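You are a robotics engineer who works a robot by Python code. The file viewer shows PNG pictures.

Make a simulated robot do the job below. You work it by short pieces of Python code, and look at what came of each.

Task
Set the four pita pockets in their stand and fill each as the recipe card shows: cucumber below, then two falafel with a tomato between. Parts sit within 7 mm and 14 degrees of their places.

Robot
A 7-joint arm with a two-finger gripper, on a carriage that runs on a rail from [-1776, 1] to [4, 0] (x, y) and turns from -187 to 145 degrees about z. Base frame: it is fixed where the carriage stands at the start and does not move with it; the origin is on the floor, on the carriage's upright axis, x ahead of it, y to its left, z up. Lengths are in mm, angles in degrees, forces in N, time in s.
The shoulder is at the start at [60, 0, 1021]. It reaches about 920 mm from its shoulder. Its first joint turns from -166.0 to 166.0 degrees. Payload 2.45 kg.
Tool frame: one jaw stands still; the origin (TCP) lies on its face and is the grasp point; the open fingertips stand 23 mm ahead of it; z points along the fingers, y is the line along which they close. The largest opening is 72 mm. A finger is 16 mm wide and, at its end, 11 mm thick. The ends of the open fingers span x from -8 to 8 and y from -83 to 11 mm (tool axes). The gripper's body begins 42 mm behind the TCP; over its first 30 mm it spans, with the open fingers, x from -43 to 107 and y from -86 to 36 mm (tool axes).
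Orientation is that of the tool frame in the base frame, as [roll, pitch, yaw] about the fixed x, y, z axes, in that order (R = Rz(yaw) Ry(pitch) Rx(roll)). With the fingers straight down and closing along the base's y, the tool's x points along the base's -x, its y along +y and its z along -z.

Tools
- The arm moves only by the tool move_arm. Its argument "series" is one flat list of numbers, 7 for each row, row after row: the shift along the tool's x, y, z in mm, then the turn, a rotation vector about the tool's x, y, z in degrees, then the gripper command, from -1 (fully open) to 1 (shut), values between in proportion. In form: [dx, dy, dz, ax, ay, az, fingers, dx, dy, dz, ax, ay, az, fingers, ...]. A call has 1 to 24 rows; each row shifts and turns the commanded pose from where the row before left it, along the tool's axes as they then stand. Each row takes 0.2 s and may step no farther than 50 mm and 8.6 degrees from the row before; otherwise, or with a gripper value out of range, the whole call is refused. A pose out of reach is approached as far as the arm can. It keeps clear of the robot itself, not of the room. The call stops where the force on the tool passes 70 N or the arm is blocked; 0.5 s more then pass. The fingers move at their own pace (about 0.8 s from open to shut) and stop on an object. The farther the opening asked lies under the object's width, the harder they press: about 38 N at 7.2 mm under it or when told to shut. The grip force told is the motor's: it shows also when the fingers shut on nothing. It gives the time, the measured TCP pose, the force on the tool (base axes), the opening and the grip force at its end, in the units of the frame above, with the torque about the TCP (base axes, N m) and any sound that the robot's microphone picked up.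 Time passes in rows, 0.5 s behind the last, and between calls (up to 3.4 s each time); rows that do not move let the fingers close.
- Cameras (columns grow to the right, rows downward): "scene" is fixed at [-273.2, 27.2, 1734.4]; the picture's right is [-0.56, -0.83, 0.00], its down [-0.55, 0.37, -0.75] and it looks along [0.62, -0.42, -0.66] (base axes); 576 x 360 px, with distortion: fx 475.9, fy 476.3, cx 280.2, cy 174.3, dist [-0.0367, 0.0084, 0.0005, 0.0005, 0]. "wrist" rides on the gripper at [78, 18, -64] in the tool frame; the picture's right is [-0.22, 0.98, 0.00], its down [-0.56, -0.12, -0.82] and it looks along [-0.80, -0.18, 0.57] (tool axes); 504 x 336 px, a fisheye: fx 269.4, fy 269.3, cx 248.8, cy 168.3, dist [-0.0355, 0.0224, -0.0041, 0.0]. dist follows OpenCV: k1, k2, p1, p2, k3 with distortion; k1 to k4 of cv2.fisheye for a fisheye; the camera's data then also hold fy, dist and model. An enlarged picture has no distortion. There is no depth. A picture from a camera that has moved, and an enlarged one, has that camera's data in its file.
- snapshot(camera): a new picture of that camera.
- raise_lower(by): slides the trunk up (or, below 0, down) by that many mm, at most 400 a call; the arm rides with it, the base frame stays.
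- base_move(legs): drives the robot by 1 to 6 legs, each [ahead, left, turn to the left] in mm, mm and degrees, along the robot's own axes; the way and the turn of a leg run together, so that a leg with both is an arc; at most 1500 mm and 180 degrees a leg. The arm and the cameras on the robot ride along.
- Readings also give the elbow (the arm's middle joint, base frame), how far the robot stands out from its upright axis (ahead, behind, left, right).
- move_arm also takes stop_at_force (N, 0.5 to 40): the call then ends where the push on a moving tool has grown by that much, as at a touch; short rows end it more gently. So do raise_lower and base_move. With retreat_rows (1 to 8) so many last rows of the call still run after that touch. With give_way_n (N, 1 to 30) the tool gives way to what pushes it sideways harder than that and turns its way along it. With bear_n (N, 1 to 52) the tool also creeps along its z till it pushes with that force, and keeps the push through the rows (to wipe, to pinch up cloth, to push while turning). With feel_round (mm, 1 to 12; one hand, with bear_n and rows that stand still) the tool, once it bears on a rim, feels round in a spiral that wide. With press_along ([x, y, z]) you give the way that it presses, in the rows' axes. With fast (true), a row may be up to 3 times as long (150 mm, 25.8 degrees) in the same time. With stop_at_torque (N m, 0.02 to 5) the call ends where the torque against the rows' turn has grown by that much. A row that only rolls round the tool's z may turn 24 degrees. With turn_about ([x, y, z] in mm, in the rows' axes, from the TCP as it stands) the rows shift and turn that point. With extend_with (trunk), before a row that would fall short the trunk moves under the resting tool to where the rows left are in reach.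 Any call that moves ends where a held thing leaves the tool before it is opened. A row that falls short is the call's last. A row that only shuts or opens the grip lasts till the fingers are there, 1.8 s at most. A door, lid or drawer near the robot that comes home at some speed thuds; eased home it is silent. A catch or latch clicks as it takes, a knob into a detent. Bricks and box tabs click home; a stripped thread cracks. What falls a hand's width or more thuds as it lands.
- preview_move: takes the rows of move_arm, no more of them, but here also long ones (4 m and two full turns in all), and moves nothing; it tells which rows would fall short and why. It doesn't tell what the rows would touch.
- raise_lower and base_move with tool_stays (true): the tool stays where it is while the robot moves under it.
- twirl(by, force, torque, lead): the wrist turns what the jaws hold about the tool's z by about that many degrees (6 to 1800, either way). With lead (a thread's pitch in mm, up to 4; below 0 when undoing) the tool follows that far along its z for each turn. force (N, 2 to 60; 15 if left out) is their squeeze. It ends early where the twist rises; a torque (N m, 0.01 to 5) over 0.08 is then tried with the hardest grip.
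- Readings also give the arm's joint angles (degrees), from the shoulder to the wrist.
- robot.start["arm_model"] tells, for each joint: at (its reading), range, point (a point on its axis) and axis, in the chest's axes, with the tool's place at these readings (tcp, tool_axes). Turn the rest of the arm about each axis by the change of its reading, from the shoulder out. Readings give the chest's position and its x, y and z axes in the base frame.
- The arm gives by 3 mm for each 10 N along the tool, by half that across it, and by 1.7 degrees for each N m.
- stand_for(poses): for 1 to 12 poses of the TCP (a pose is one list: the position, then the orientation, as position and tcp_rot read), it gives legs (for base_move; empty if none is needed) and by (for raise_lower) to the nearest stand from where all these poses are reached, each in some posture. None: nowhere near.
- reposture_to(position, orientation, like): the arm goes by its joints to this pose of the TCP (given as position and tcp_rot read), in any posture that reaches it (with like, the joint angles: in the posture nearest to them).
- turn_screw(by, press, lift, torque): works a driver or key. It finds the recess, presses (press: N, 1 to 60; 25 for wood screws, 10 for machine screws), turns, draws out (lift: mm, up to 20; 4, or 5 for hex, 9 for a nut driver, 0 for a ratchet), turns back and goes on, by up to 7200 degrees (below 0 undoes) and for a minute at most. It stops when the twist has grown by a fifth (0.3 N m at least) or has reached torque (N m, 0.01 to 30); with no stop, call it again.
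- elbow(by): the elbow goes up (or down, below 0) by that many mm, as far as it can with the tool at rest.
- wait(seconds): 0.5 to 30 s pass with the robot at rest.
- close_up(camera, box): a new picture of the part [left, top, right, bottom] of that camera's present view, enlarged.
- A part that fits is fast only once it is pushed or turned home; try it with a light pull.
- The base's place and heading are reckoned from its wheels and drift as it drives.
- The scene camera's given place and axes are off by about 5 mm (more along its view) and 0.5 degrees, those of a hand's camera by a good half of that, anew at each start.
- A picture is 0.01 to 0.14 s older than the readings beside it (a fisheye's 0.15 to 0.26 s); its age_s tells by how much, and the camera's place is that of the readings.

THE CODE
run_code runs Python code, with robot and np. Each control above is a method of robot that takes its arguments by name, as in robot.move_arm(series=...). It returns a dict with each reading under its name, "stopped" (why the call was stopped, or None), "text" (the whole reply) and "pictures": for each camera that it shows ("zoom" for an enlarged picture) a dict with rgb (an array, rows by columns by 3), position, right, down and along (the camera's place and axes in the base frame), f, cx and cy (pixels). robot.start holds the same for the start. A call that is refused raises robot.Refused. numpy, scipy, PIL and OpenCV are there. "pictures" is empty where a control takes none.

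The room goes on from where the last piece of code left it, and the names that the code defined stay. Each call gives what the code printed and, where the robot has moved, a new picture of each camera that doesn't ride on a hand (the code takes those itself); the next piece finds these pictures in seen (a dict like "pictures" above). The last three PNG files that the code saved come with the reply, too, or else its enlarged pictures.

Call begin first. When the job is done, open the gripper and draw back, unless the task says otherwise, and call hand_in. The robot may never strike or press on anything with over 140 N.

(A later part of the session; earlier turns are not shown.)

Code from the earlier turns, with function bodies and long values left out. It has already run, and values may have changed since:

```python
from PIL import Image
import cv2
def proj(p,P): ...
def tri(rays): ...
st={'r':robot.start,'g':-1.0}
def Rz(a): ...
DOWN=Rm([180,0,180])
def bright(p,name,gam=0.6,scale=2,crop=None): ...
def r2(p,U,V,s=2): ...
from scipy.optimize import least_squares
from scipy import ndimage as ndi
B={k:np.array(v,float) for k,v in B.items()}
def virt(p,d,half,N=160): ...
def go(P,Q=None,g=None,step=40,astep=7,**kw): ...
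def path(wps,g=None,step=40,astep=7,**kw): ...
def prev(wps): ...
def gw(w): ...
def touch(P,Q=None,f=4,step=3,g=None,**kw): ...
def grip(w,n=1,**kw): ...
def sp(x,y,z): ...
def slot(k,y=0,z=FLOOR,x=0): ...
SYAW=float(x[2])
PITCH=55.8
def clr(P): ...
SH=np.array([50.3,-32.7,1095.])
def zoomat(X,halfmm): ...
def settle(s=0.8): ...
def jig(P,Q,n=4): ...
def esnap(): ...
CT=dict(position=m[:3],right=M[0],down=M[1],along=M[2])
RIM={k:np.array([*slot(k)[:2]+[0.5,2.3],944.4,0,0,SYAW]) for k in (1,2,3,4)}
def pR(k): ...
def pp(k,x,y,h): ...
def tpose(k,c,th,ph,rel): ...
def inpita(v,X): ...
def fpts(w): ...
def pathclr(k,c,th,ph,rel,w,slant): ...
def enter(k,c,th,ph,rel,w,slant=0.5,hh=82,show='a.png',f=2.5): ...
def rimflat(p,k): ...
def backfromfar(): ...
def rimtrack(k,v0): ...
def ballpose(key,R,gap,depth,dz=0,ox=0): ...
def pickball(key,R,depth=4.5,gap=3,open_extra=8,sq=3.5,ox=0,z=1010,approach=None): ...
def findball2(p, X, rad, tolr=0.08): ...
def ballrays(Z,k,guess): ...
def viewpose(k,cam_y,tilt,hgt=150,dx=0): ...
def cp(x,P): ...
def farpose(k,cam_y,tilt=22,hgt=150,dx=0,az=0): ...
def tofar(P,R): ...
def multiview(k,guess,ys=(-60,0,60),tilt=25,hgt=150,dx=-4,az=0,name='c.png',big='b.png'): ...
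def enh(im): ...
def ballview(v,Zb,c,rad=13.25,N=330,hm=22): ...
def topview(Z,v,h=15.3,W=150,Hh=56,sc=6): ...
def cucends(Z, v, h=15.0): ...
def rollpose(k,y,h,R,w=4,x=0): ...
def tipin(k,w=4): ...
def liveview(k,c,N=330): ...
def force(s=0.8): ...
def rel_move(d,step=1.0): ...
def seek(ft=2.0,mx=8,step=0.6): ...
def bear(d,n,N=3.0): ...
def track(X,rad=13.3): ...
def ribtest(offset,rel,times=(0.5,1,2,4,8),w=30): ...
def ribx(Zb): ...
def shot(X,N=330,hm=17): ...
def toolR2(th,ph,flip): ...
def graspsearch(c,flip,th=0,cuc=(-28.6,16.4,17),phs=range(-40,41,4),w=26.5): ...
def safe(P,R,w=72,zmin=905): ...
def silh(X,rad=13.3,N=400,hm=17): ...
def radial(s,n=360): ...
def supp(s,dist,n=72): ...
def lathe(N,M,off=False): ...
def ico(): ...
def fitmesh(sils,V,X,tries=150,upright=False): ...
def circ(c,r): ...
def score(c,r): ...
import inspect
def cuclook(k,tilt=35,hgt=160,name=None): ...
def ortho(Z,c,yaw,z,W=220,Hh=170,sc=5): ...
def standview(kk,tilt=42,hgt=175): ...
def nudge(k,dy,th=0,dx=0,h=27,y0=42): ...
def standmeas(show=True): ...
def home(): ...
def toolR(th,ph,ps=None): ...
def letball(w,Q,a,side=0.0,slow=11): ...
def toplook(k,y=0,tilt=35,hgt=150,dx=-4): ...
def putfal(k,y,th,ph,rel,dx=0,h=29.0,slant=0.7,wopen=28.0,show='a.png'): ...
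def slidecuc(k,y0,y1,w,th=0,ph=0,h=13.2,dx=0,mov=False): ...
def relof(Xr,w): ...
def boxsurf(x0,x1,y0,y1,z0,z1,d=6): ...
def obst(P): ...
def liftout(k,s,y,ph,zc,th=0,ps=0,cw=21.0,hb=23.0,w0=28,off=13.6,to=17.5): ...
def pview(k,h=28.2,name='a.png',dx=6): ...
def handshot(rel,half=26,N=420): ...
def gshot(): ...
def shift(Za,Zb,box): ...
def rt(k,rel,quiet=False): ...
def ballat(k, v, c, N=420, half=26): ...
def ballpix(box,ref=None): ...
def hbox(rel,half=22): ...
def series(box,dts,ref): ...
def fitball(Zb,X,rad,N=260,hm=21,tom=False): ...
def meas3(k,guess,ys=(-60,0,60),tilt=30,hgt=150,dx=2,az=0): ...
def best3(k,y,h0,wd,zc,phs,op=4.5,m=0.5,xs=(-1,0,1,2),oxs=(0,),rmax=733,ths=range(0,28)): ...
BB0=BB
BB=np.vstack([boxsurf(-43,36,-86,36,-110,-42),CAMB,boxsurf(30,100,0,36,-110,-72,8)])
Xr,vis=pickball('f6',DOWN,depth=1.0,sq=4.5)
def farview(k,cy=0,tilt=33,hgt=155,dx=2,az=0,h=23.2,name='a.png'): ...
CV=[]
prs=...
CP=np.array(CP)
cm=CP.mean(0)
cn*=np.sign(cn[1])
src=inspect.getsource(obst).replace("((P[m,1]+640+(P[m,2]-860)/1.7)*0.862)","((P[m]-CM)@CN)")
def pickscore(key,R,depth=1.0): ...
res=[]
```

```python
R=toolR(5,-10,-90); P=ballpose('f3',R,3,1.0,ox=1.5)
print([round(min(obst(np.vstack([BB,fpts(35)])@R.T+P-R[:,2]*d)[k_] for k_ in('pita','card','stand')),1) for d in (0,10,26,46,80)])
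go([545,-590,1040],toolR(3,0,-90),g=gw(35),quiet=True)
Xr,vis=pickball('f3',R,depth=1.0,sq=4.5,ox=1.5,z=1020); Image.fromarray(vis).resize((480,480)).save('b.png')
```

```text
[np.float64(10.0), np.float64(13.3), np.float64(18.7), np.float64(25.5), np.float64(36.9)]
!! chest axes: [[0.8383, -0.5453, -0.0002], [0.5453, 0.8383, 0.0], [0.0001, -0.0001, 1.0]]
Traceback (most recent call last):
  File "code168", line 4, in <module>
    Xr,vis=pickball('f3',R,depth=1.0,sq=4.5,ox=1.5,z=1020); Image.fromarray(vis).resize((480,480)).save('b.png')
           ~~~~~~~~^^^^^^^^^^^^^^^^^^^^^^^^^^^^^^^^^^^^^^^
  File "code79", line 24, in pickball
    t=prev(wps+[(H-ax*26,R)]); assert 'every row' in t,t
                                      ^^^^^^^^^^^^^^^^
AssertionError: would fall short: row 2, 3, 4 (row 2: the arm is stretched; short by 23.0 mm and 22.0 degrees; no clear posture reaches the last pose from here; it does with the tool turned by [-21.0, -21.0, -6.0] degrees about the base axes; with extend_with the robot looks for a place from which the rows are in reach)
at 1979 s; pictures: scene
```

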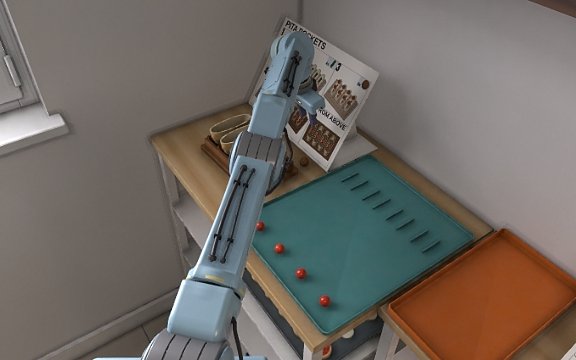

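```python
print(st['cmd'],st['r']['joint angles'])
def reach(P,R): return np.linalg.norm(P-181.6*R[:,2]-SH)
res=[]
for ps in range(-150,46,15):
    for th in range(10,46,5):
        for ph in range(-20,21,5):
            R=toolR(th,ph,ps); P=ballpose('f3',R,3,1.0)
            if max(reach(P,R),reach(P-R[:,2]*46,R))>730: continue
            f,b=pickscore('f3',R)
            s=min(min(b.values()),2*min(f['pita'],f['stand'],f['card']),4*f['floor'],16)-0.06*np.hypot(th,ph)-0.01*abs(ps)
            res.append((s,ps,th,ph,f,b,reach(P,R)))
res.sort(key=lambda t:-t[0])
for s,ps,th,ph,f,b,rc in res[:10]: print(round(s,1),ps,th,ph,{k:round(float(v),1) for k,v in f.items()},{k:round(float(v),1) for k,v in b.items()},round(rc))
```

```text
(array([ 550.5, -597.8, 1040.7]), array([[ 0. ,  1. ,  0. ],
       [ 1. ,  0. , -0.2],
       [-0.2,  0. , -1. ]])) [14.5, 75.2, 10.2, 10.9, -49.5, 101.7, 12.7]
10.2 -135 15 5 {'pita': 29.7, 'stand': 6.2, 'card': 15.1, 'floor': 4.4} {'pita': 13.6, 'stand': 15.3, 'card': 12.9, 'floor': 39.2} 717
8.5 -120 15 0 {'pita': 33.6, 'stand': 13.5, 'card': 17.6, 'floor': 4.9} {'pita': 14.2, 'stand': 20.4, 'card': 10.6, 'floor': 41.6} 729
8.0 -120 20 0 {'pita': 33.5, 'stand': 13.8, 'card': 18.3, 'floor': 2.6} {'pita': 13.9, 'stand': 20.5, 'card': 10.8, 'floor': 35.5} 719
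7.9 45 15 5 {'pita': 30.1, 'stand': 8.1, 'card': 14.0, 'floor': 4.9} {'pita': 9.6, 'stand': 14.4, 'card': 9.3, 'floor': 41.5} 685
7.8 45 20 5 {'pita': 30.1, 'stand': 7.8, 'card': 14.6, 'floor': 3.1} {'pita': 12.9, 'stand': 14.7, 'card': 9.5, 'floor': 34.7} 676
6.9 -135 20 5 {'pita': 29.6, 'stand': 6.0, 'card': 15.6, 'floor': 2.4} {'pita': 18.1, 'stand': 15.7, 'card': 12.2, 'floor': 32.2} 706
6.5 -120 15 5 {'pita': 33.9, 'stand': 12.5, 'card': 18.7, 'floor': 4.0} {'pita': 8.6, 'stand': 16.4, 'card': 18.6, 'floor': 39.5} 715
5.7 45 20 10 {'pita': 30.4, 'stand': 6.3, 'card': 16.0, 'floor': 1.9} {'pita': 9.9, 'stand': 9.3, 'card': 18.2, 'floor': 33.2} 664
5.1 -135 15 10 {'pita': 30.0, 'stand': 4.7, 'card': 16.4, 'floor': 3.0} {'pita': 7.6, 'stand': 10.1, 'card': 20.8, 'floor': 35.6} 703
5.1 45 10 5 {'pita': 30.1, 'stand': 8.3, 'card': 13.2, 'floor': 6.8} {'pita': 6.2, 'stand': 14.4, 'card': 8.8, 'floor': 48.0} 696
at 1979 s; pictures: none, as the robot has not moved
```

```python
R=toolR(16,2,-125); P=ballpose('f3',R,3,1.0,ox=1.0); print(pickscore('f3',R),reach(P,R))
print([round(min(obst(np.vstack([BB,fpts(35)])@R.T+P-R[:,2]*d)[k_] for k_ in('pita','card','stand')),1) for d in (0,10,26,46,80)])
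wps=[([520,-570,1040],toolR(12,10,-100)),([520,-595,1030],R)]; t=prev(wps); print(t); assert 'every row' in t
path(wps,g=gw(35),quiet=True); settle(0.5); jig([520,-595,1030],R,3)
Xr,vis=pickball('f3',R,depth=1.0,sq=4.5,ox=1.0,z=1020); Image.fromarray(vis).resize((480,480)).save('b.png')
```

```text
({'pita': np.float64(32.369791689701444), 'stand': np.float64(10.694900090647502), 'card': np.float64(16.825096919757833), 'floor': np.float64(4.267027142831807)}, {'pita': np.float64(17.348983617584544), 'stand': np.float64(18.630467827390024), 'card': np.float64(11.526665130713749), 'floor': np.float64(39.49496891972262)}) 722.3454276987159
[np.float64(10.7), np.float64(12.8), np.float64(15.9), np.float64(27.4), np.float64(43.3)]
every row is in reach
f3 [ 537.6 -599.1  872.5] [ 537.  -599.9  870.6] q 0.99 moved [-2.4 -1.8  0. ]
cmd [ 541.7 -607.   896.9] read [541.6, -605.2, 897.0] F [0.7, 0.5, 0.2] M [0.01, 0.01, 0.04] w 24.2 gf 11.0 q4 35.3
in hand [ -0.2 -12.8  22.7] [  1.  -12.4  21.4] q 0.76 w 24.2
at 2000 s; pictures: scene, b.png
```

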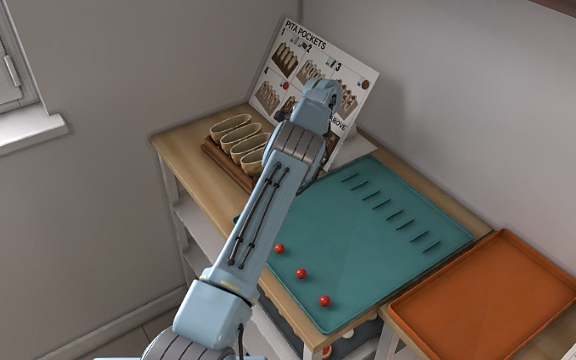

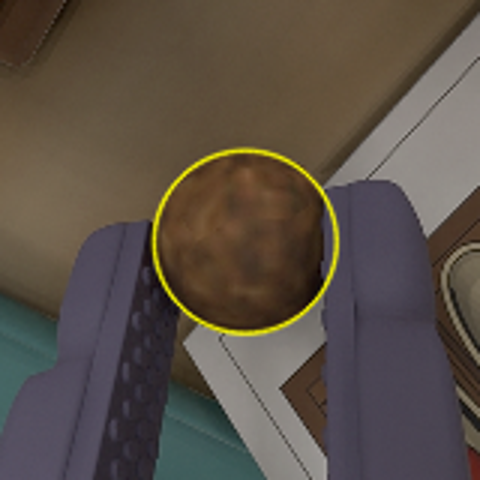

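```python
rel=np.array([0.4,-12.6,22.0]); c,Rc=st['cmd']
wps=[(c-Rc[:,2]*75,Rc),([500,-540,1030],toolR(10,5,-100)),([520,-450,1030],toolR(5,3,-40)),([600,-440,1030],pR(4)@toolR(10,5,0))]
t=prev(wps); assert 'every row' in t,t
path(wps,step=25,quiet=True); r=settle(0.5); print(r['width'])
RIM[4][3:5]=0
o_=best3(4,25,29,25.2,22,range(-2,10,2),xs=(1,2,2.5),oxs=(0.4,),ths=range(10,20),m=0.6)
for x_ in o_: print(np.round(x_,1))
_,dh,th,ph,dx,_,_=o_[0]
r,Q,a,F,c=putfal(4,25,th,ph,rel,dx=dx,h=29+dh,show='a.png',slant=0.7)
```

```text
24.2
[12.7 11.  14.   6.   2.5  0.4 21. ]
[13.2 11.5 17.   2.   2.5  0.4 18.2]
[13.7 12.  16.   4.   2.5  0.4 19.7]
[13.8 12.  13.   8.   2.5  0.4 22.6]
clear [ 0.8  1.2  1.9  4.2  5.4 11.6 21.3]
rim 4 [ 723.1 -473.3  946.1    0.1    1.4    3.7] 143 0.12 moved [-0.1 -1.3 -0.5]
!! stopped in row 9: the force on the tool changed by as much as was asked; th
cmd [ 717.  -433.5  946.6] read [716.6, -434.3, 946.6] F [0.6, -0.1, 1.1] M [0.01, 0.0, -0.01] w 24.2 gf 11.0 q4 22.8
[ 0.  -0.1  0.7] [ 1.9 25.3 44.5] w 24.2
at 2019 s; pictures: scene, a.png
```

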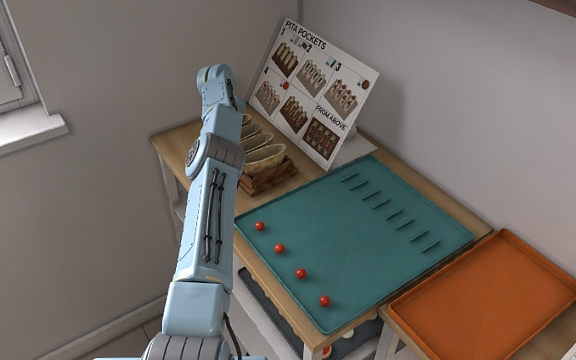

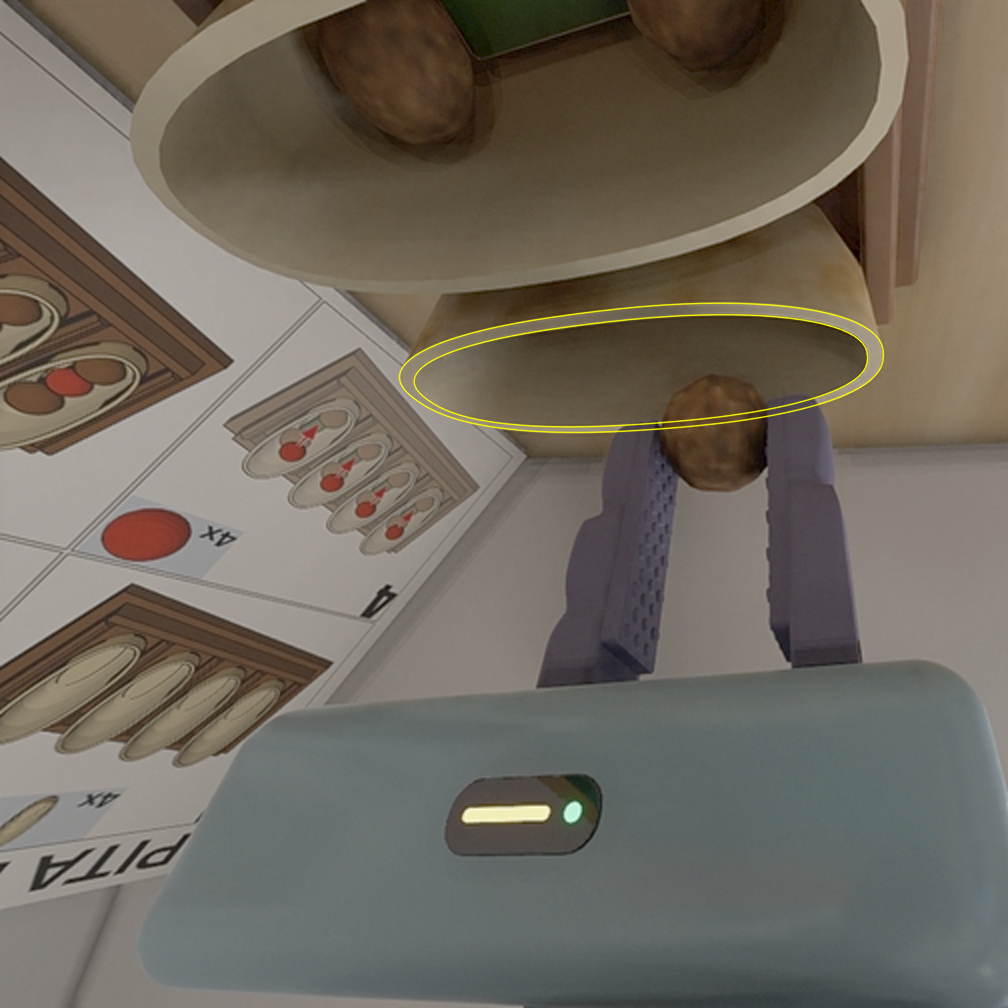

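```python
v,c=rt(4,rel); p,R_=st['cmd']; v2=v.copy(); v2[3:5]=0
Fp=inpita(v2,fpts(24.2)@R_.T+p); cl=clr(Fp); i=np.argsort(cl)[:3]; print(cl[i],Fp[i])
bright(esnap(),'a.png',0.5)
```

```text
rim [ 724.  -473.8  945.8   -0.5    0.4    2.8] 147 0.13 ball [ 0.1 25.8 44.8] read [716.7, -434.3, 946.7]
[-0.7 -0.4 -0. ] [[-12.7  53.5  63.7]
 [-12.3  53.4  62.3]
 [-11.8  53.2  60.9]]
at 2019 s; pictures: a.png
```

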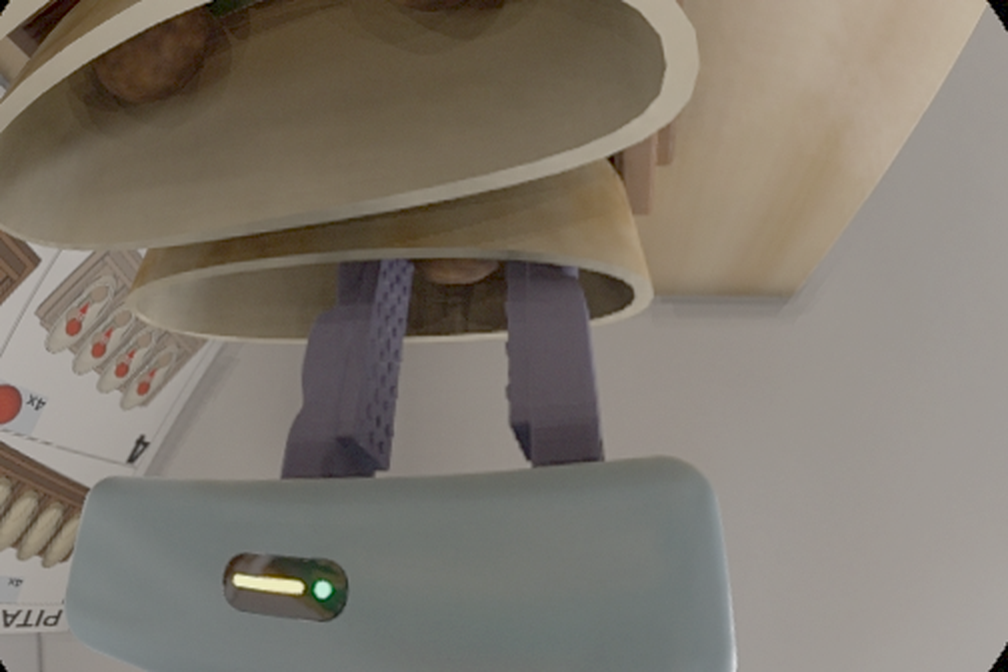

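```python
X4=pR(4)[:,0];Y4=pR(4)[:,1]; p,Q=st['cmd']
t=prev([(p+X4*2.5-Y4*0.8+[0,0,-5],Q)]); print(t)
if 'every row' in t:
    go(p+X4*2.0-Y4*0.8+[0,0,0.3],Q,step=1,quiet=True); print(force())
    r=touch(p+X4*2.8-Y4*1.0+[0,0,-5],Q,f=2.5,step=1); print(force()); v,c=rt(4,rel)
```

```text
every row is in reach
[ 0.   0.1 -0.2]
cmd [ 719.8 -434.3  941.6] read [719.7, -432.5, 941.8] F [0.0, -0.6, -0.8] M [-0.03, -0.02, 0.04] w 24.2 gf 11.1 q4 18.1
[ 0.1 -0.  -0.2]
  rim [ 724.3 -474.   946.7   -0.2    0.4    3.6] 145 0.14 ball [ 3.  25.1 38.9] read [719.7, -432.4, 942.0]
at 2023 s; pictures: scene, 3139_zoom.png
```

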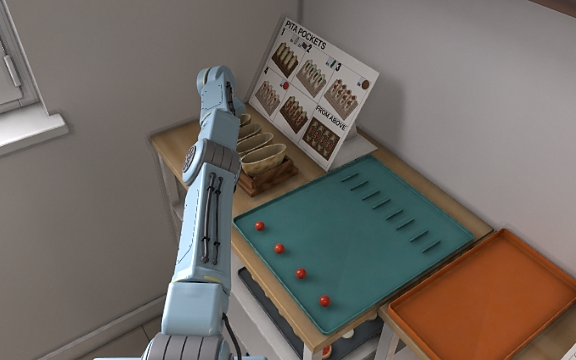

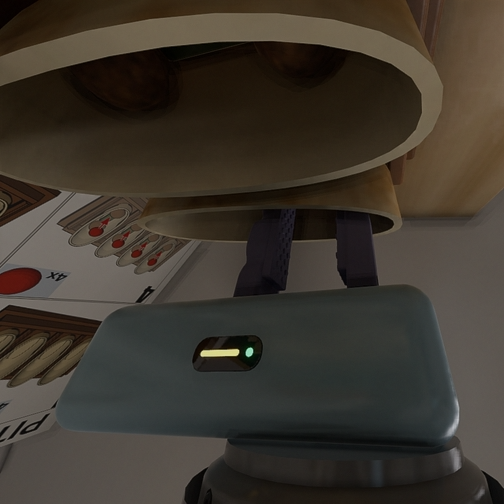

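```python
letball(28.5,Q,a,slow=4)
go([600,-450,1035],pR(4)@toolR(8,8),quiet=True)
v,Z2,im=farview(4,tilt=38,hgt=160,dx=-4,az=-15)
```

```text
4 rim [ 723.4 -472.6  945.5   -0.     0.     3.9] 179 0.23 cam [ -1.9   1.8 223.9]
at 2038 s; pictures: scene, a.png
```

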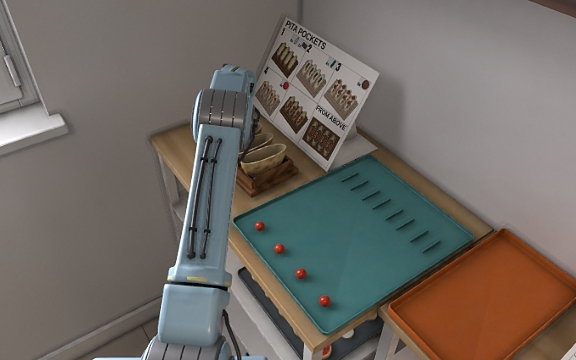

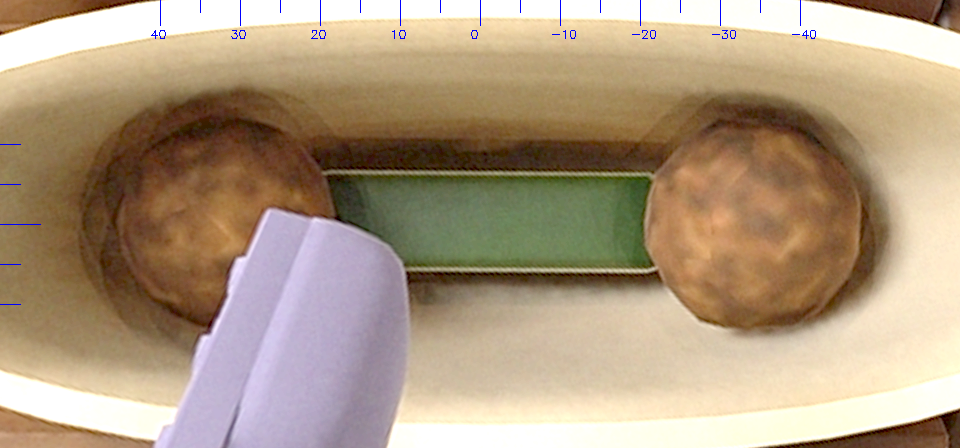

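```python
v,Z2,im=farview(4,tilt=32,hgt=150,dx=3,az=-15,name=None)
def ballimg(v,y,h=23.2,n=3,hm=19,N=300):
    X=v[:3]+Rz(v[5])@np.array([0,y,h-64.]); acc=0
    for i in range(n):
        Zb=zoomat(X,24); o=np.array(Zb['position']); im,geo=virt(Zb,X-o,hm/np.linalg.norm(X-o),N); acc=acc+im.astype(float)/n
    return acc,geo,o
rows=[]
for y in (32.3,-33):
    im,geo,o=ballimg(v,y); f=ndi.gaussian_filter(np.log(im+1),(1.5,1.5,0)); ch=[f.mean(2),f[...,0]-f[...,1],f[...,1]-f[...,2],2*f[...,1]-f[...,0]-f[...,2]]
    rows.append(np.hstack([np.clip((c-np.percentile(c,8))/(np.percentile(c,98)-np.percentile(c,8)),0,1)*255 for c in ch])); print([np.round(np.percentile(c,[8,50,98]),2) for c in ch])
Image.fromarray(np.vstack(rows).astype(np.uint8)).save('a.png')
```

```text
4 rim [ 723.  -473.   945.4   -0.    -0.     3.9] 173 0.19 cam [  5.2   2.4 214.3]
[array([2.2, 2.9, 4.2]), array([0.1, 0.5, 0.8]), array([-0.2,  0.7,  1.1]), array([-0.3,  0.2,  0.6])]
[array([2.2, 3.1, 4. ]), array([0.1, 0.4, 0.7]), array([0.2, 0.6, 1. ]), array([0.1, 0.2, 1.1])]
at 2040 s; pictures: scene, a.png
```

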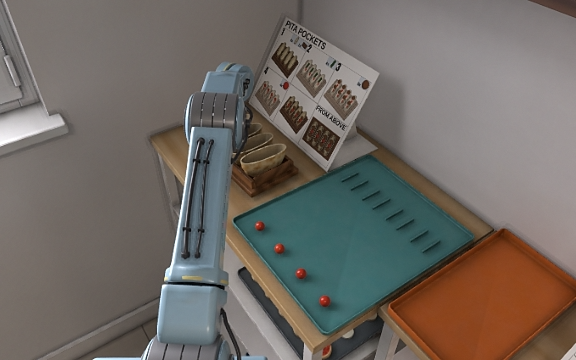

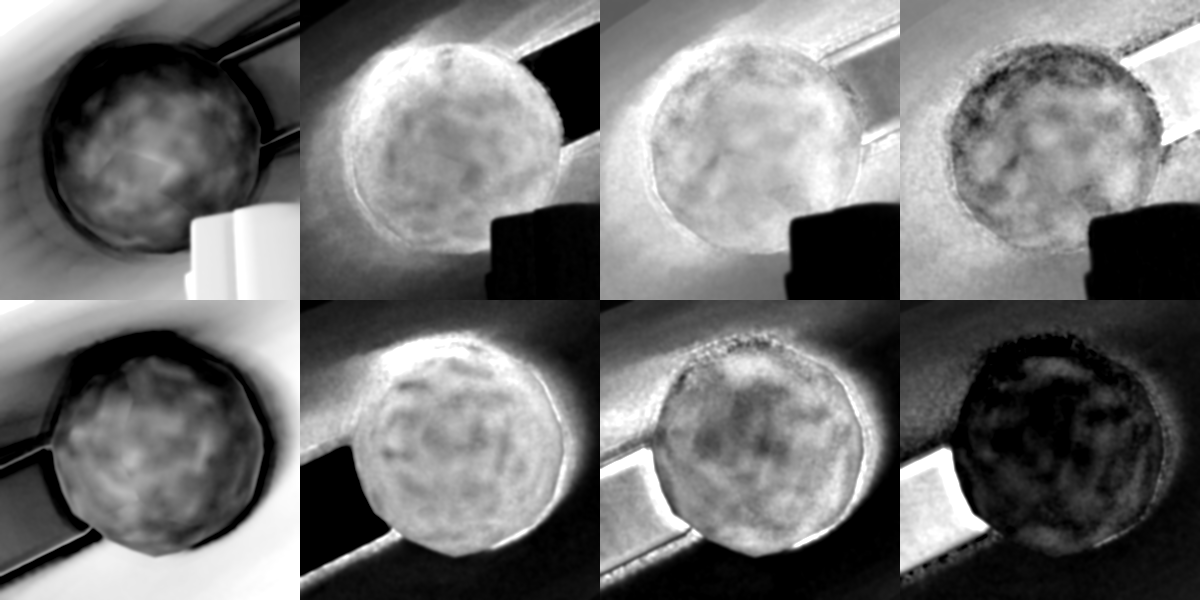

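```python
def bally(v,y,h=23.2,n=3,hm=18,N=260):
    X=v[:3]+Rz(v[5])@np.array([0,y,h-64.]); acc=0
    for i in range(n):
        Zb=zoomat(X,24); o=np.array(Zb['position']); dist=np.linalg.norm(X-o); d=(X-o)/dist
        ey=Rz(v[5])[:,1]; a=-(ey-d*(ey@d)); a/=np.linalg.norm(a); b=np.cross(d,a)   # right = -y, down = -x
        g=np.linspace(-hm,hm,N); U,V_=np.meshgrid(g,g); Pp=X+U[...,None]*a+V_[...,None]*b
        uv=proj(Zb,Pp.reshape(-1,3)).reshape(N,N,2).astype(np.float32); acc=acc+cv2.remap(Zb['rgb'],uv[...,0],uv[...,1],cv2.INTER_CUBIC).astype(float)/n
    f=ndi.gaussian_filter(np.log(acc.clip(0)+2),(1.0,1.0,0)); L=f.mean(2); C=f[...,0]-f[...,1]; s=(N-1)/2/hm
    th=np.radians(np.concatenate([np.arange(-57,58,3),np.arange(123,238,3)])); c_,s_=np.cos(th),np.sin(th); inner=(c_*np.sign(y)>0)
    def prof(cx,cy,rr):
        xs=(cx+rr*c_[:,None])*s+(N-1)/2; ys=(cy+rr*s_[:,None])*s+(N-1)/2
        gr=lambda A:-ndi.gaussian_filter1d(ndi.map_coordinates(A,[ys,xs],order=1,mode='nearest'),2.5,axis=1,order=1,mode='nearest')/0.05
        return np.where((inner&(np.abs(s_)<0.42))[:,None],np.clip(gr(C),0,None),np.clip(gr(L),0,None))
    best=max(((np.sqrt(prof(cx,cy,np.arange(12.6,13.9,0.05)).max(1)).mean(),cx,cy) for cx in np.arange(-3,3.1,0.5) for cy in np.arange(-2,2.1,0.5)))
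    _,cx,cy=best
    for it in range(2):
        rr=np.arange(12.2,14.3,0.05); S=ndi.uniform_filter1d(prof(cx,cy,rr),3,axis=0); r_=rr[S.argmax(1)]; wt=np.clip(S.max(1)/np.median(S.max(1)),0,1)
        px,py=cx+r_*c_,cy+r_*s_; res=least_squares(lambda q:wt*(np.hypot(px-q[0],py-q[1])-q[2]),[cx,cy,13.2],loss='soft_l1',f_scale=0.4); cx,cy,R=res.x
    D=X+cx*a+cy*b-o; Xh=o+D*(X[2]-o[2])/D[2]; v2=v.copy(); v2[3:5]=0; cpt=inpita(v2,Xh)
    vis=(255*np.clip(acc/max(np.percentile(acc,75),1),0,1)**0.7).astype(np.uint8)
    for x_,y_ in zip(px,py): vis[int(round(y_*s+(N-1)/2))%N,int(round(x_*s+(N-1)/2))%N]=(0,255,255)
    return cpt,R,vis
FP={1:dict(tilt=30,hgt=150,dx=2,az=0),2:dict(tilt=30,hgt=150,dx=2,az=0),3:dict(tilt=30,hgt=150,dx=2,az=0),4:dict(tilt=30,hgt=150,dx=2,az=-15)}
def pair(k,quiet=False):
    kw=FP[k]; P,R=farpose(k,0,kw['tilt'],kw['hgt'],kw['dx'],kw['az']); tofar(P,R); robot.wait(seconds=0.5)
    v=np.mean([rimflat(zoomat(pp(k,0,0,55),95),k)[0] for i in range(2)],0)
    (c1,R1,v1),(c2,R2,v2)=bally(v,32.5),bally(v,-32.5)
    print('pita',k,'near',np.round(c1[:2],2),'far',np.round(c2[:2],2),'R %.2f %.2f'%(R1,R2),'sum %.2f'%(c1[1]-c2[1]),'rim',v[[0,1,5]],'cam',inpita(v,st['cmd'][0]+st['cmd'][1]@CT['position']))
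    RIM[k][[0,1,5]]=v[[0,1,5]]+[1.0,-0.8,0.1]
    return c1[1],c2[1],np.hstack([v1,v2])
VV=[pair(k)[2] for k in (4,3,2,1)]
Image.fromarray(np.vstack([np.hstack(VV[:2]),np.hstack(VV[2:])])).resize((1560,780)).save('a.png')
```

```text
pita 4 near [ 0.2 31.5] far [ -0.1 -34. ] R 13.45 13.37 sum 65.42 rim [ 722.6 -472.8    3.9] cam [  4.2  -0.5 215. ]
pita 3 near [-0.2 32.8] far [ -0.2 -31.9] R 13.43 13.43 sum 64.66 rim [ 664.9 -474.3    4.6] cam [  3.6   1.6 214.5]
pita 2 near [-0.2 33. ] far [  0.5 -32.6] R 13.43 13.42 sum 65.60 rim [ 610.7 -474.9    3.5] cam [  4.2   1.5 213.7]
pita 1 near [-0.4 31.9] far [ -0.2 -32.8] R 13.44 13.46 sum 64.73 rim [ 555.7 -476.7   -2.1] cam [  5.8   2.2 214.4]
at 2047 s; pictures: scene, a.png
```

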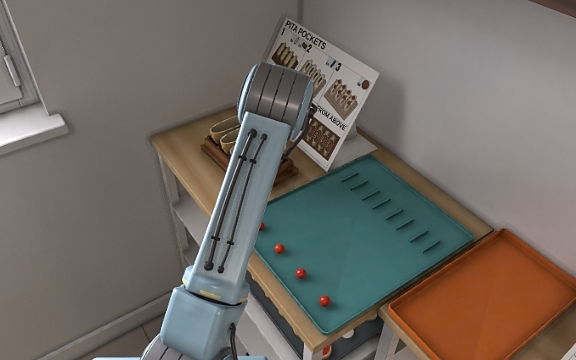

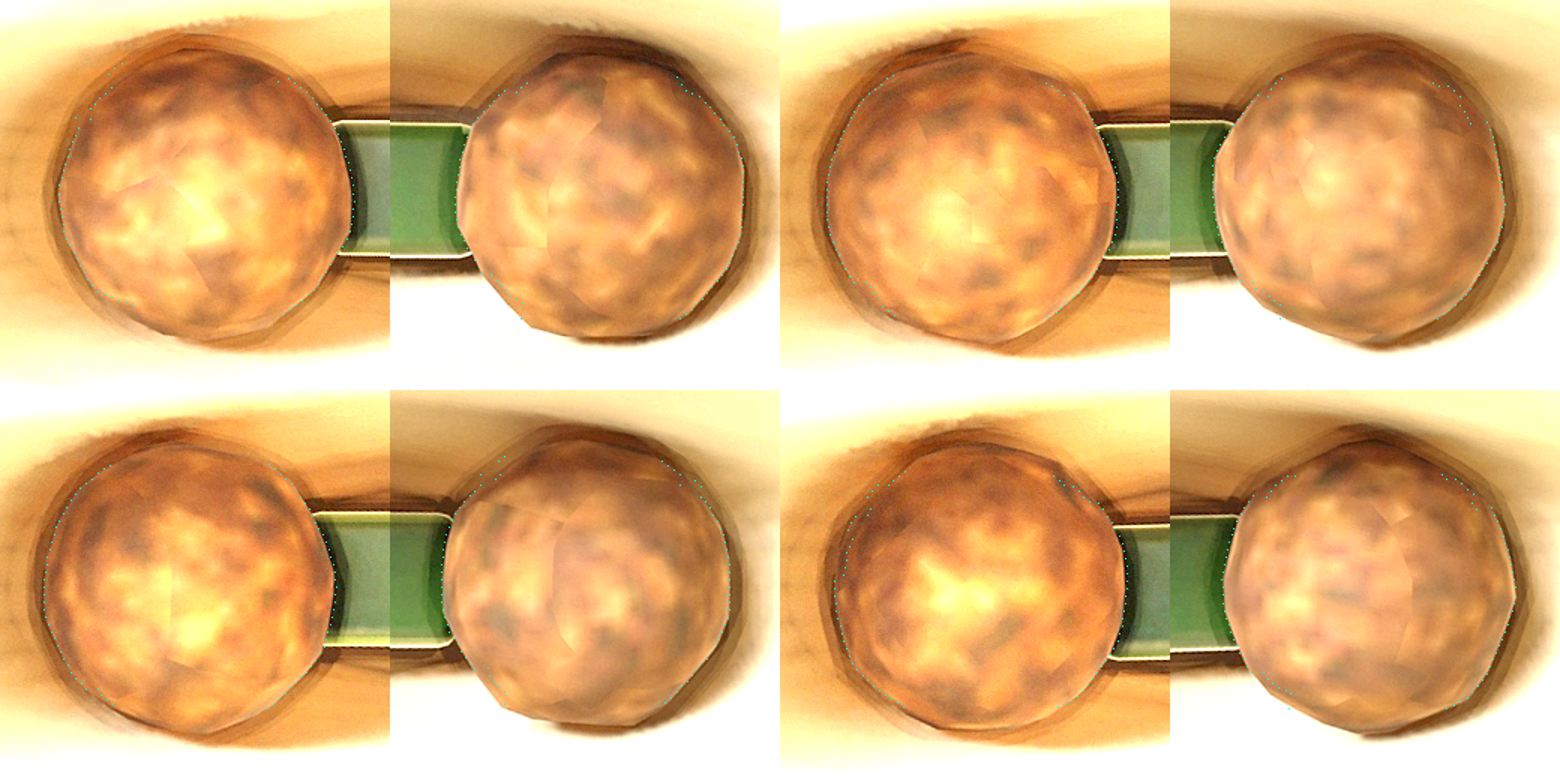

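```python
def standmeas(show=True):
    c,Rc=st['cmd']
    if Rc[0,0]>0.3: backfromfar(); c,Rc=st['cmd']
    if Rc[0,0]<-0.9: go([min(c[0],600),c[1],1040],Rc,quiet=True); go([580,-450,1050],Rz(45)@DOWN,g=-1,quiet=True)
    Z=standview(2.5); g=ndi.gaussian_filter(np.log(Z['rgb'].astype(float).sum(2)+10),0.7); E=[]
    for x in (-57,-8,55):
        ys=np.arange(64,78,0.05); pr=np.mean([ndi.map_coordinates(g,proj(Z,np.array([sp(x+d,y,906) for y in ys]))[:,::-1].T,order=1) for d in np.linspace(-3,3,7)],0)
        E.append(ys[np.gradient(ndi.gaussian_filter1d(pr,6)).argmax()])
    E=np.array(E); off=E.mean()-68.7; sl=0.0095; print('edge',np.round(E,1)); out={}
    for k in (1,2,3,4):
        v,n,e=rimflat(Z,k); d=(v[:3]-slot(k,0,946))@Rz(SYAW)
        out[k]=(d[0],d[1]-off-sl*(k-2.5)*PITCH,v[5]-SYAW+np.degrees(sl))
        print(k,'x %.1f y %.1f yaw %.1f'%out[k],n,round(e,2))
    if show: Image.fromarray(ortho(Z,slot(2.5),SYAW,906,W=200,Hh=260,sc=4.5)).save('a.png')
    return out,Z
SM,Z=standmeas()
```

```text
edge [70.7 64.4 64.5]
1 x 1.0 y 9.3 yaw -5.0 177 0.3
2 x 0.5 y 7.3 yaw 0.6 184 0.16
3 x -1.1 y 4.2 yaw 1.6 134 0.17
4 x 0.0 y 1.3 yaw 0.7 183 0.18
at 2063 s; pictures: scene, a.png
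```

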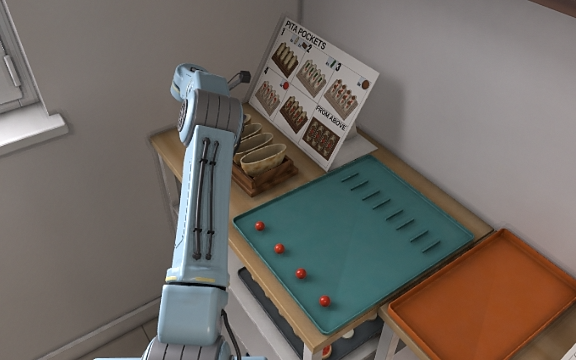

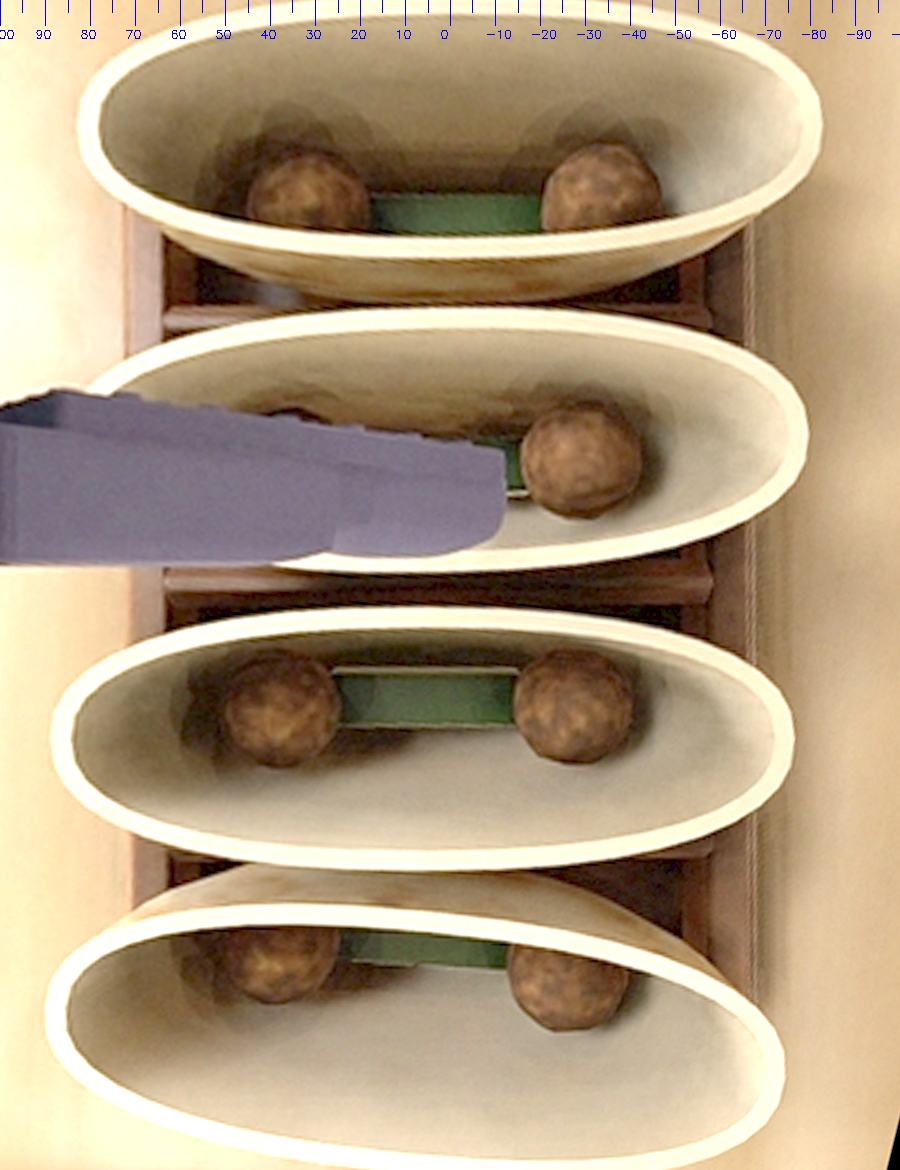

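```python
exec(inspect.getsource(standmeas).replace('np.arange(64,78','np.arange(67,78').replace('68.7','68.9'))
def twist(k,dyaw,dy,h=45,th=0):
    rel=np.array([0,-36,23.]); grip(72,3,quiet=True)
    r,Pf,Q,a=enter(k,(0,0,h),th,0,rel,72,slant=0.7,hh=80,show=None); assert not r['stopped']
    force(0.6); v0,c=rt(k,rel); C=Pf+Q@rel; Y=pR(k)[:,1]; ang=0; v=v0; Qn=Q
    if abs(dyaw)>0.5:
        ang=6*np.sign(dyaw)
        while abs(ang)<20:
            Qn=Rz(ang)@Q; go(C-Qn@rel,Qn,astep=1.5,quiet=True); F=force(0.6); v,c=rt(k,rel,True); d=v[5]-v0[5]; print('ang',round(ang,1),'turned %.1f'%d,v[:2]-v0[:2],F)
            RIM[k][5]=v[5]
            if d*np.sign(dyaw)>abs(dyaw)-0.3 or np.linalg.norm(F)>2.5: break
            ang+=np.sign(dyaw)*np.clip(abs(dyaw-d)*0.7,0.6,2)
        Qn=Rz(dyaw)@Q; go(C-Qn@rel,Qn,astep=2,quiet=True); Y=Rz(dyaw)@Y
    y=0
    if abs(dy)>0.4:
        y=9*np.sign(dy); rel0=None
        while abs(y)<22:
            go(C+Y*y-Qn@rel,Qn,step=2,quiet=True); F=force(0.6); v,c=rt(k,rel,True); d=(v[:3]-v0[:3])@Y; print('y',round(y,1),'moved %.1f'%d,'rel %.1f'%c[1],'yaw %.1f'%v[5],F)
            RIM[k][:2]=v[:2]
            if d*np.sign(dy)>abs(dy)-0.2 or np.linalg.norm(F)>2.5: break
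            y+=np.sign(dy)*np.clip(abs(dy-d)*0.7,0.6,1.5)
        go(C+Y*(y-6*np.sign(dy))-Qn@rel,Qn,step=2,quiet=True); force(0.6); v,c=rt(k,rel,True); print('after',v-v0)
    RIM[k][[0,1,5]]=v[[0,1,5]]
    go(st['cmd'][0]+a*45,Qn,step=10,quiet=True); settle(0.5)
home(); twist(1,5.2,-4.3)
```

```text
clear [ 7.4  7.9  8.4  9.1 14.3 22.9 32.3]
rim 1 [ 556.1 -477.4  946.4   -0.2    1.7   -2.2] 156 0.13 moved [-0.6  0.   0.1]
cmd [ 557.2 -441.5  950.4] read [557.8, -441.2, 951.9] F [-0.7, -0.4, -0.3] M [-0.02, -0.02, 0.02] w 71.5 gf 0.0 q4 67.5
  rim [ 556.6 -477.6  946.2    0.4    1.4   -1.2] 131 0.11 ball [-0.8  0.1 45.2] read [557.7, -441.1, 951.8]
ang 6.0 turned -0.2 [0.6 0. ] [0.1 0.1 0. ]
ang 8.0 turned 0.2 [-0.1  0.6] [ 0.1  0.1 -0.3]
ang 10.0 turned 1.6 [-0.5 -0.3] [ 0.4  0.1 -0.1]
ang 12.0 turned 3.7 [-0.3 -0.2] [-0.1 -0.1  0.1]
ang 13.1 turned 5.0 [ 0.1 -0.6] [ 0.  -0.4 -0.1]
y -9.0 moved -0.5 rel -8.3 yaw 3.5 [0.1 0.  0. ]
y -10.5 moved -0.5 rel -9.8 yaw 3.3 [ 0.2 -0.1 -0.2]
y -12.0 moved -2.0 rel -9.9 yaw 3.8 [0.1 0.5 0.4]
y -13.5 moved -3.2 rel -10.1 yaw 4.1 [ 0.2 -0.1  0.3]
y -14.2 moved -4.0 rel -10.1 yaw 4.1 [-0.4 -0.   0.7]
y -14.8 moved -4.8 rel -9.9 yaw 3.6 [-0.1  0.2  0.3]
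after [ 0.1 -4.3  0.  -0.1  0.1  4.8]
at 2099 s; pictures: scene, 3293_zoom.png, 3296_zoom.png, 3299_zoom.png
```

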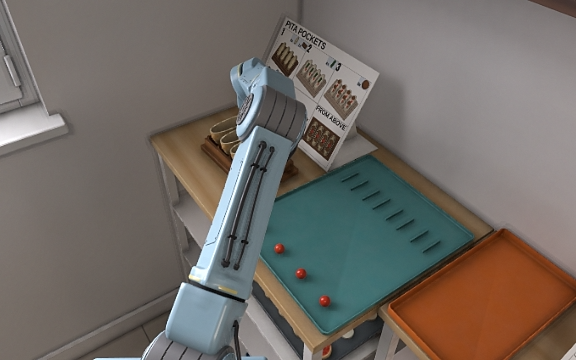

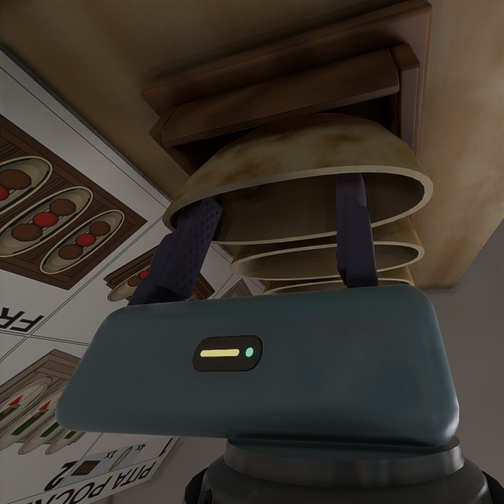

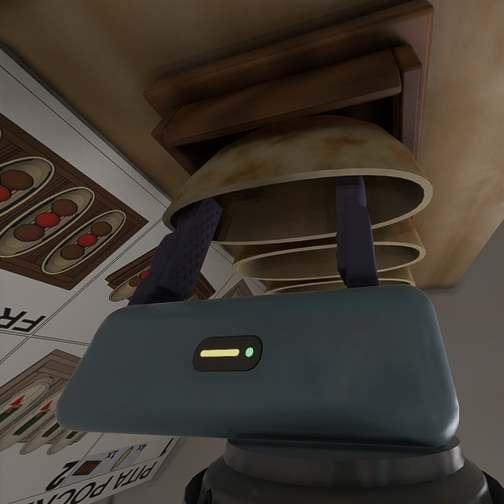

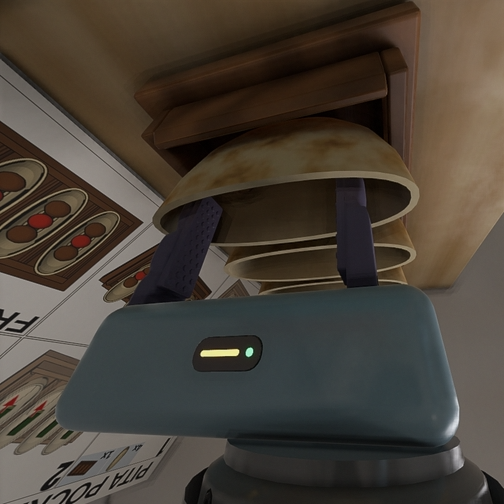

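```python
twist(2,0,-2.7)
RIM[4][3:5]=0
for th in (10,12,14):
    P,R=tpose(4,(1.5,50,48),th,3,[0,10.5,23]); print(th,reach(P,R),pathclr(4,(1.5,50,48),th,3,[0,10.5,23],0,0.7)[0])
```

```text
clear [ 7.4  7.9  8.4  9.1 14.3 22.9 32.3]
rim 2 [ 612.6 -475.1  945.8   -0.1    1.5    3.9] 164 0.13 moved [ 0.9  0.6 -0. ]
cmd [ 609.9 -439.2  949.8] read [610.0, -439.4, 949.7] F [0.3, 0.3, 0.1] M [-0.02, 0.02, 0.02] w 71.5 gf 0.0 q4 52.0
  rim [ 612.7 -475.3  945.6   -0.3    1.1    3.2] 142 0.12 ball [-0.3  0.2 45.2] read [609.9, -439.4, 949.7]
y -9.0 moved -0.2 rel -8.6 yaw 3.4 [-0.1 -0.3  0.3]
y -10.5 moved -1.1 rel -9.2 yaw 3.6 [-0.2  0.1  0. ]
y -11.6 moved -2.0 rel -9.4 yaw 4.6 [-0.4  0.3  0.3]
y -12.2 moved -2.1 rel -9.9 yaw 5.2 [-0.1  0.1  0.4]
y -12.8 moved -2.8 rel -9.9 yaw 5.7 [ 0.3 -0.2 -0. ]
after [-1.3 -2.4  0.3  0.6  0.4  3.3]
10 748.6095791148214 [ 3.7  4.8  5.7  6.8 13.6 23.  32.9]
12 742.9146832770637 [ 3.   4.1  5.1  6.2 13.1 22.7 32.6]
14 737.2829825899107 [ 2.3  3.4  4.5  5.6 12.7 22.3 32.3]
at 2121 s; pictures: scene, 3337_zoom.png, 3340_zoom.png, 3343_zoom.png
```

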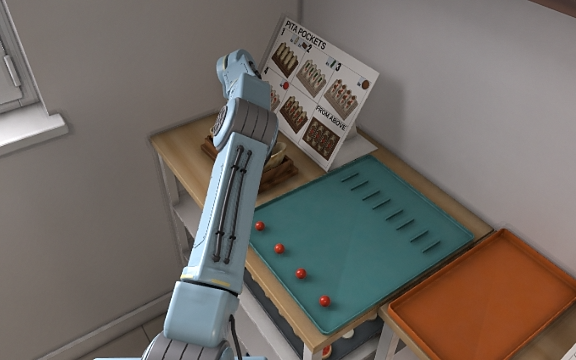

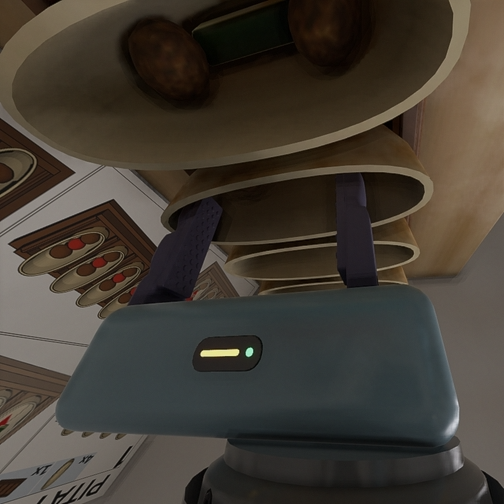

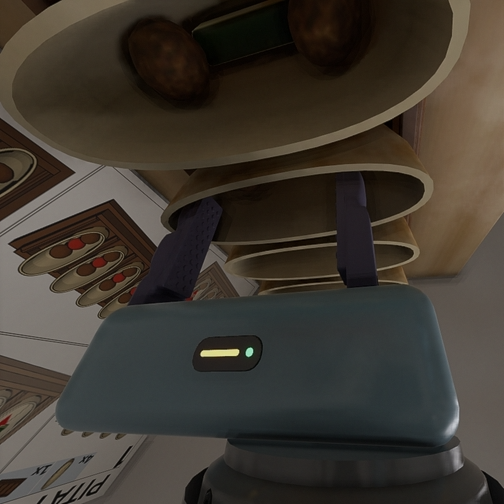

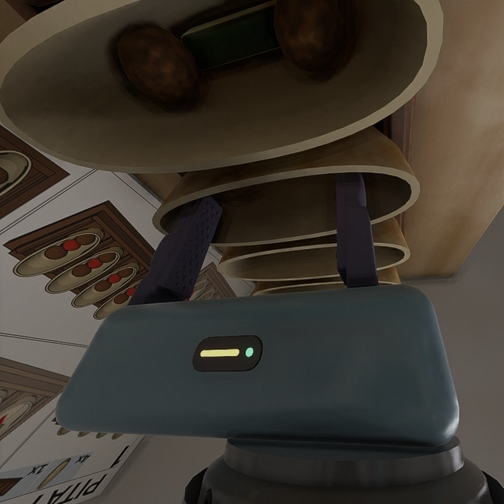

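```python
twist(2,-2.8,0)
def pull(k,dy,th,ph,dx,h=48,y0=50):
    rel=np.array([0,10.5,23.]); grip(None,2,quiet=True)
    r,Pf,Q,a=enter(k,(dx,y0,h),th,ph,rel,0,slant=0.7,hh=80,show=None); assert not r['stopped']
    force(0.6); v0,c=rt(k,rel); X,Y=pR(k)[:,0],pR(k)[:,1]; y=3; x=0; v=v0
    while y<16:
        go(Pf+Y*y+X*x,Q,step=1.5,quiet=True); F=force(0.6); v,c=rt(k,rel,True); d=(v[:3]-v0[:3])@Y; print('y',round(y,1),'x %.1f'%x,'moved %.1f'%d,'rel',c[:2],'dyaw %.1f'%(v[5]-v0[5]),F)
        RIM[k][:2]=v[:2]
        if d>dy-0.2 or np.linalg.norm(F)>2.5: break
        if d>0.8: x=np.clip(x+0.5*(v[5]-v0[5]),-2,2)
        y+=np.clip((dy-d)*0.7,0.6,1.2)
    go(Pf+Y*(y-6),Q,step=2,quiet=True); force(0.6); v,c=rt(k,rel,True); print('after',v-v0)
    RIM[k][[0,1,5]]=v[[0,1,5]]
    go(st['cmd'][0]+a*45,Q,step=10,quiet=True); settle(0.5)
go([620,-440,1020],pR(4)@toolR(10,3),quiet=True)
pull(4,4.0,16.5,3,1.8)
go([600,-440,1030],Rz(SYAW)@DOWN,quiet=True); SM,Z=standmeas()
```

```text
clear [ 7.4  7.9  8.4  9.1 14.3 22.9 32.3]
rim 2 [ 611.7 -477.9  946.1   -0.     1.4    6.4] 168 0.13 moved [ 0.2 -0.2  0.4]
cmd [ 607.4 -442.2  950.1] read [607.7, -441.0, 950.0] F [-0.5, -0.3, -0.9] M [-0.03, -0.01, 0.01] w 71.5 gf 0.1 q4 51.3
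  rim [ 611.3 -478.1  945.5    0.1    1.1    6.6] 144 0.11 ball [ 0.2  0.2 45.7] read [607.7, -441.0, 950.1]
ang -6.0 turned -0.2 [-0.2  0.6] [-0.3  0.2 -0.2]
ang -7.8 turned -1.0 [-0.1  0.2] [-0.1 -0.  -0. ]
ang -9.0 turned -1.0 [-0.3  0.7] [-0.  -0.1 -0.2]
ang -10.3 turned -2.0 [-0.2  0.2] [-0.1 -0.3  0.1]
ang -10.9 turned -3.3 [-0.5  0.9] [-0.1 -0.2  0.1]
clear [ 1.8  2.9  4.   5.2 12.2 22.  32. ]
rim 4 [ 724.  -474.   946.    -0.3    1.1    3.6] 155 0.12 moved [ 0.4 -0.4 -0.1]
cmd [ 716.6 -433.8  952.4] read [717.0, -432.5, 952.4] F [0.2, -0.2, -0.1] M [0.01, -0.01, 0.03] w 0.1 gf 19.8 q4 24.2
  rim [ 724.2 -473.6  946.3   -0.5    0.6    3.2] 152 0.13 ball [ 1.1 49.6 47.5] read [716.9, -432.5, 952.5]
y 3 x 0.0 moved -0.0 rel [ 1.6 52.6] dyaw 0.2 [ 0.1  0.1 -0. ]
y 4.2 x 0.0 moved -0.2 rel [-0.1 54. ] dyaw -0.6 [ 0.1  0.1 -0.2]
y 5.4 x 0.0 moved 0.1 rel [ 1.8 54.9] dyaw 0.1 [ 0.4 -0.1 -0. ]
y 6.6 x 0.0 moved 0.7 rel [ 2.2 55.5] dyaw 0.6 [-0.1 -0.5 -0.1]
y 7.8 x 0.0 moved 1.5 rel [ 1.6 55.9] dyaw 0.4 [ 0.4 -0.3  0. ]
y 9.0 x 0.2 moved 2.3 rel [ 0.3 56.3] dyaw -0.2 [-0.1 -0.2  0.2]
y 10.2 x 0.1 moved 3.6 rel [-0.6 56.2] dyaw -1.9 [-0.2 -0.  -0.1]
y 10.8 x -0.8 moved 3.8 rel [-0.6 56.5] dyaw -0.5 [ 0.1 -0.3 -0.2]
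after [ 0.6  3.9 -0.4 -0.  -0.1 -0.5]
edge [70.6 70.8 72.1]
1 x 0.2 y 1.0 yaw -0.2 171 0.22
2 x -0.9 y 1.2 yaw -0.0 184 0.2
3 x -1.7 y -0.6 yaw 1.3 134 0.15
4 x -0.3 y 0.4 yaw 0.3 183 0.17
at 2181 s; pictures: scene, a.png
```

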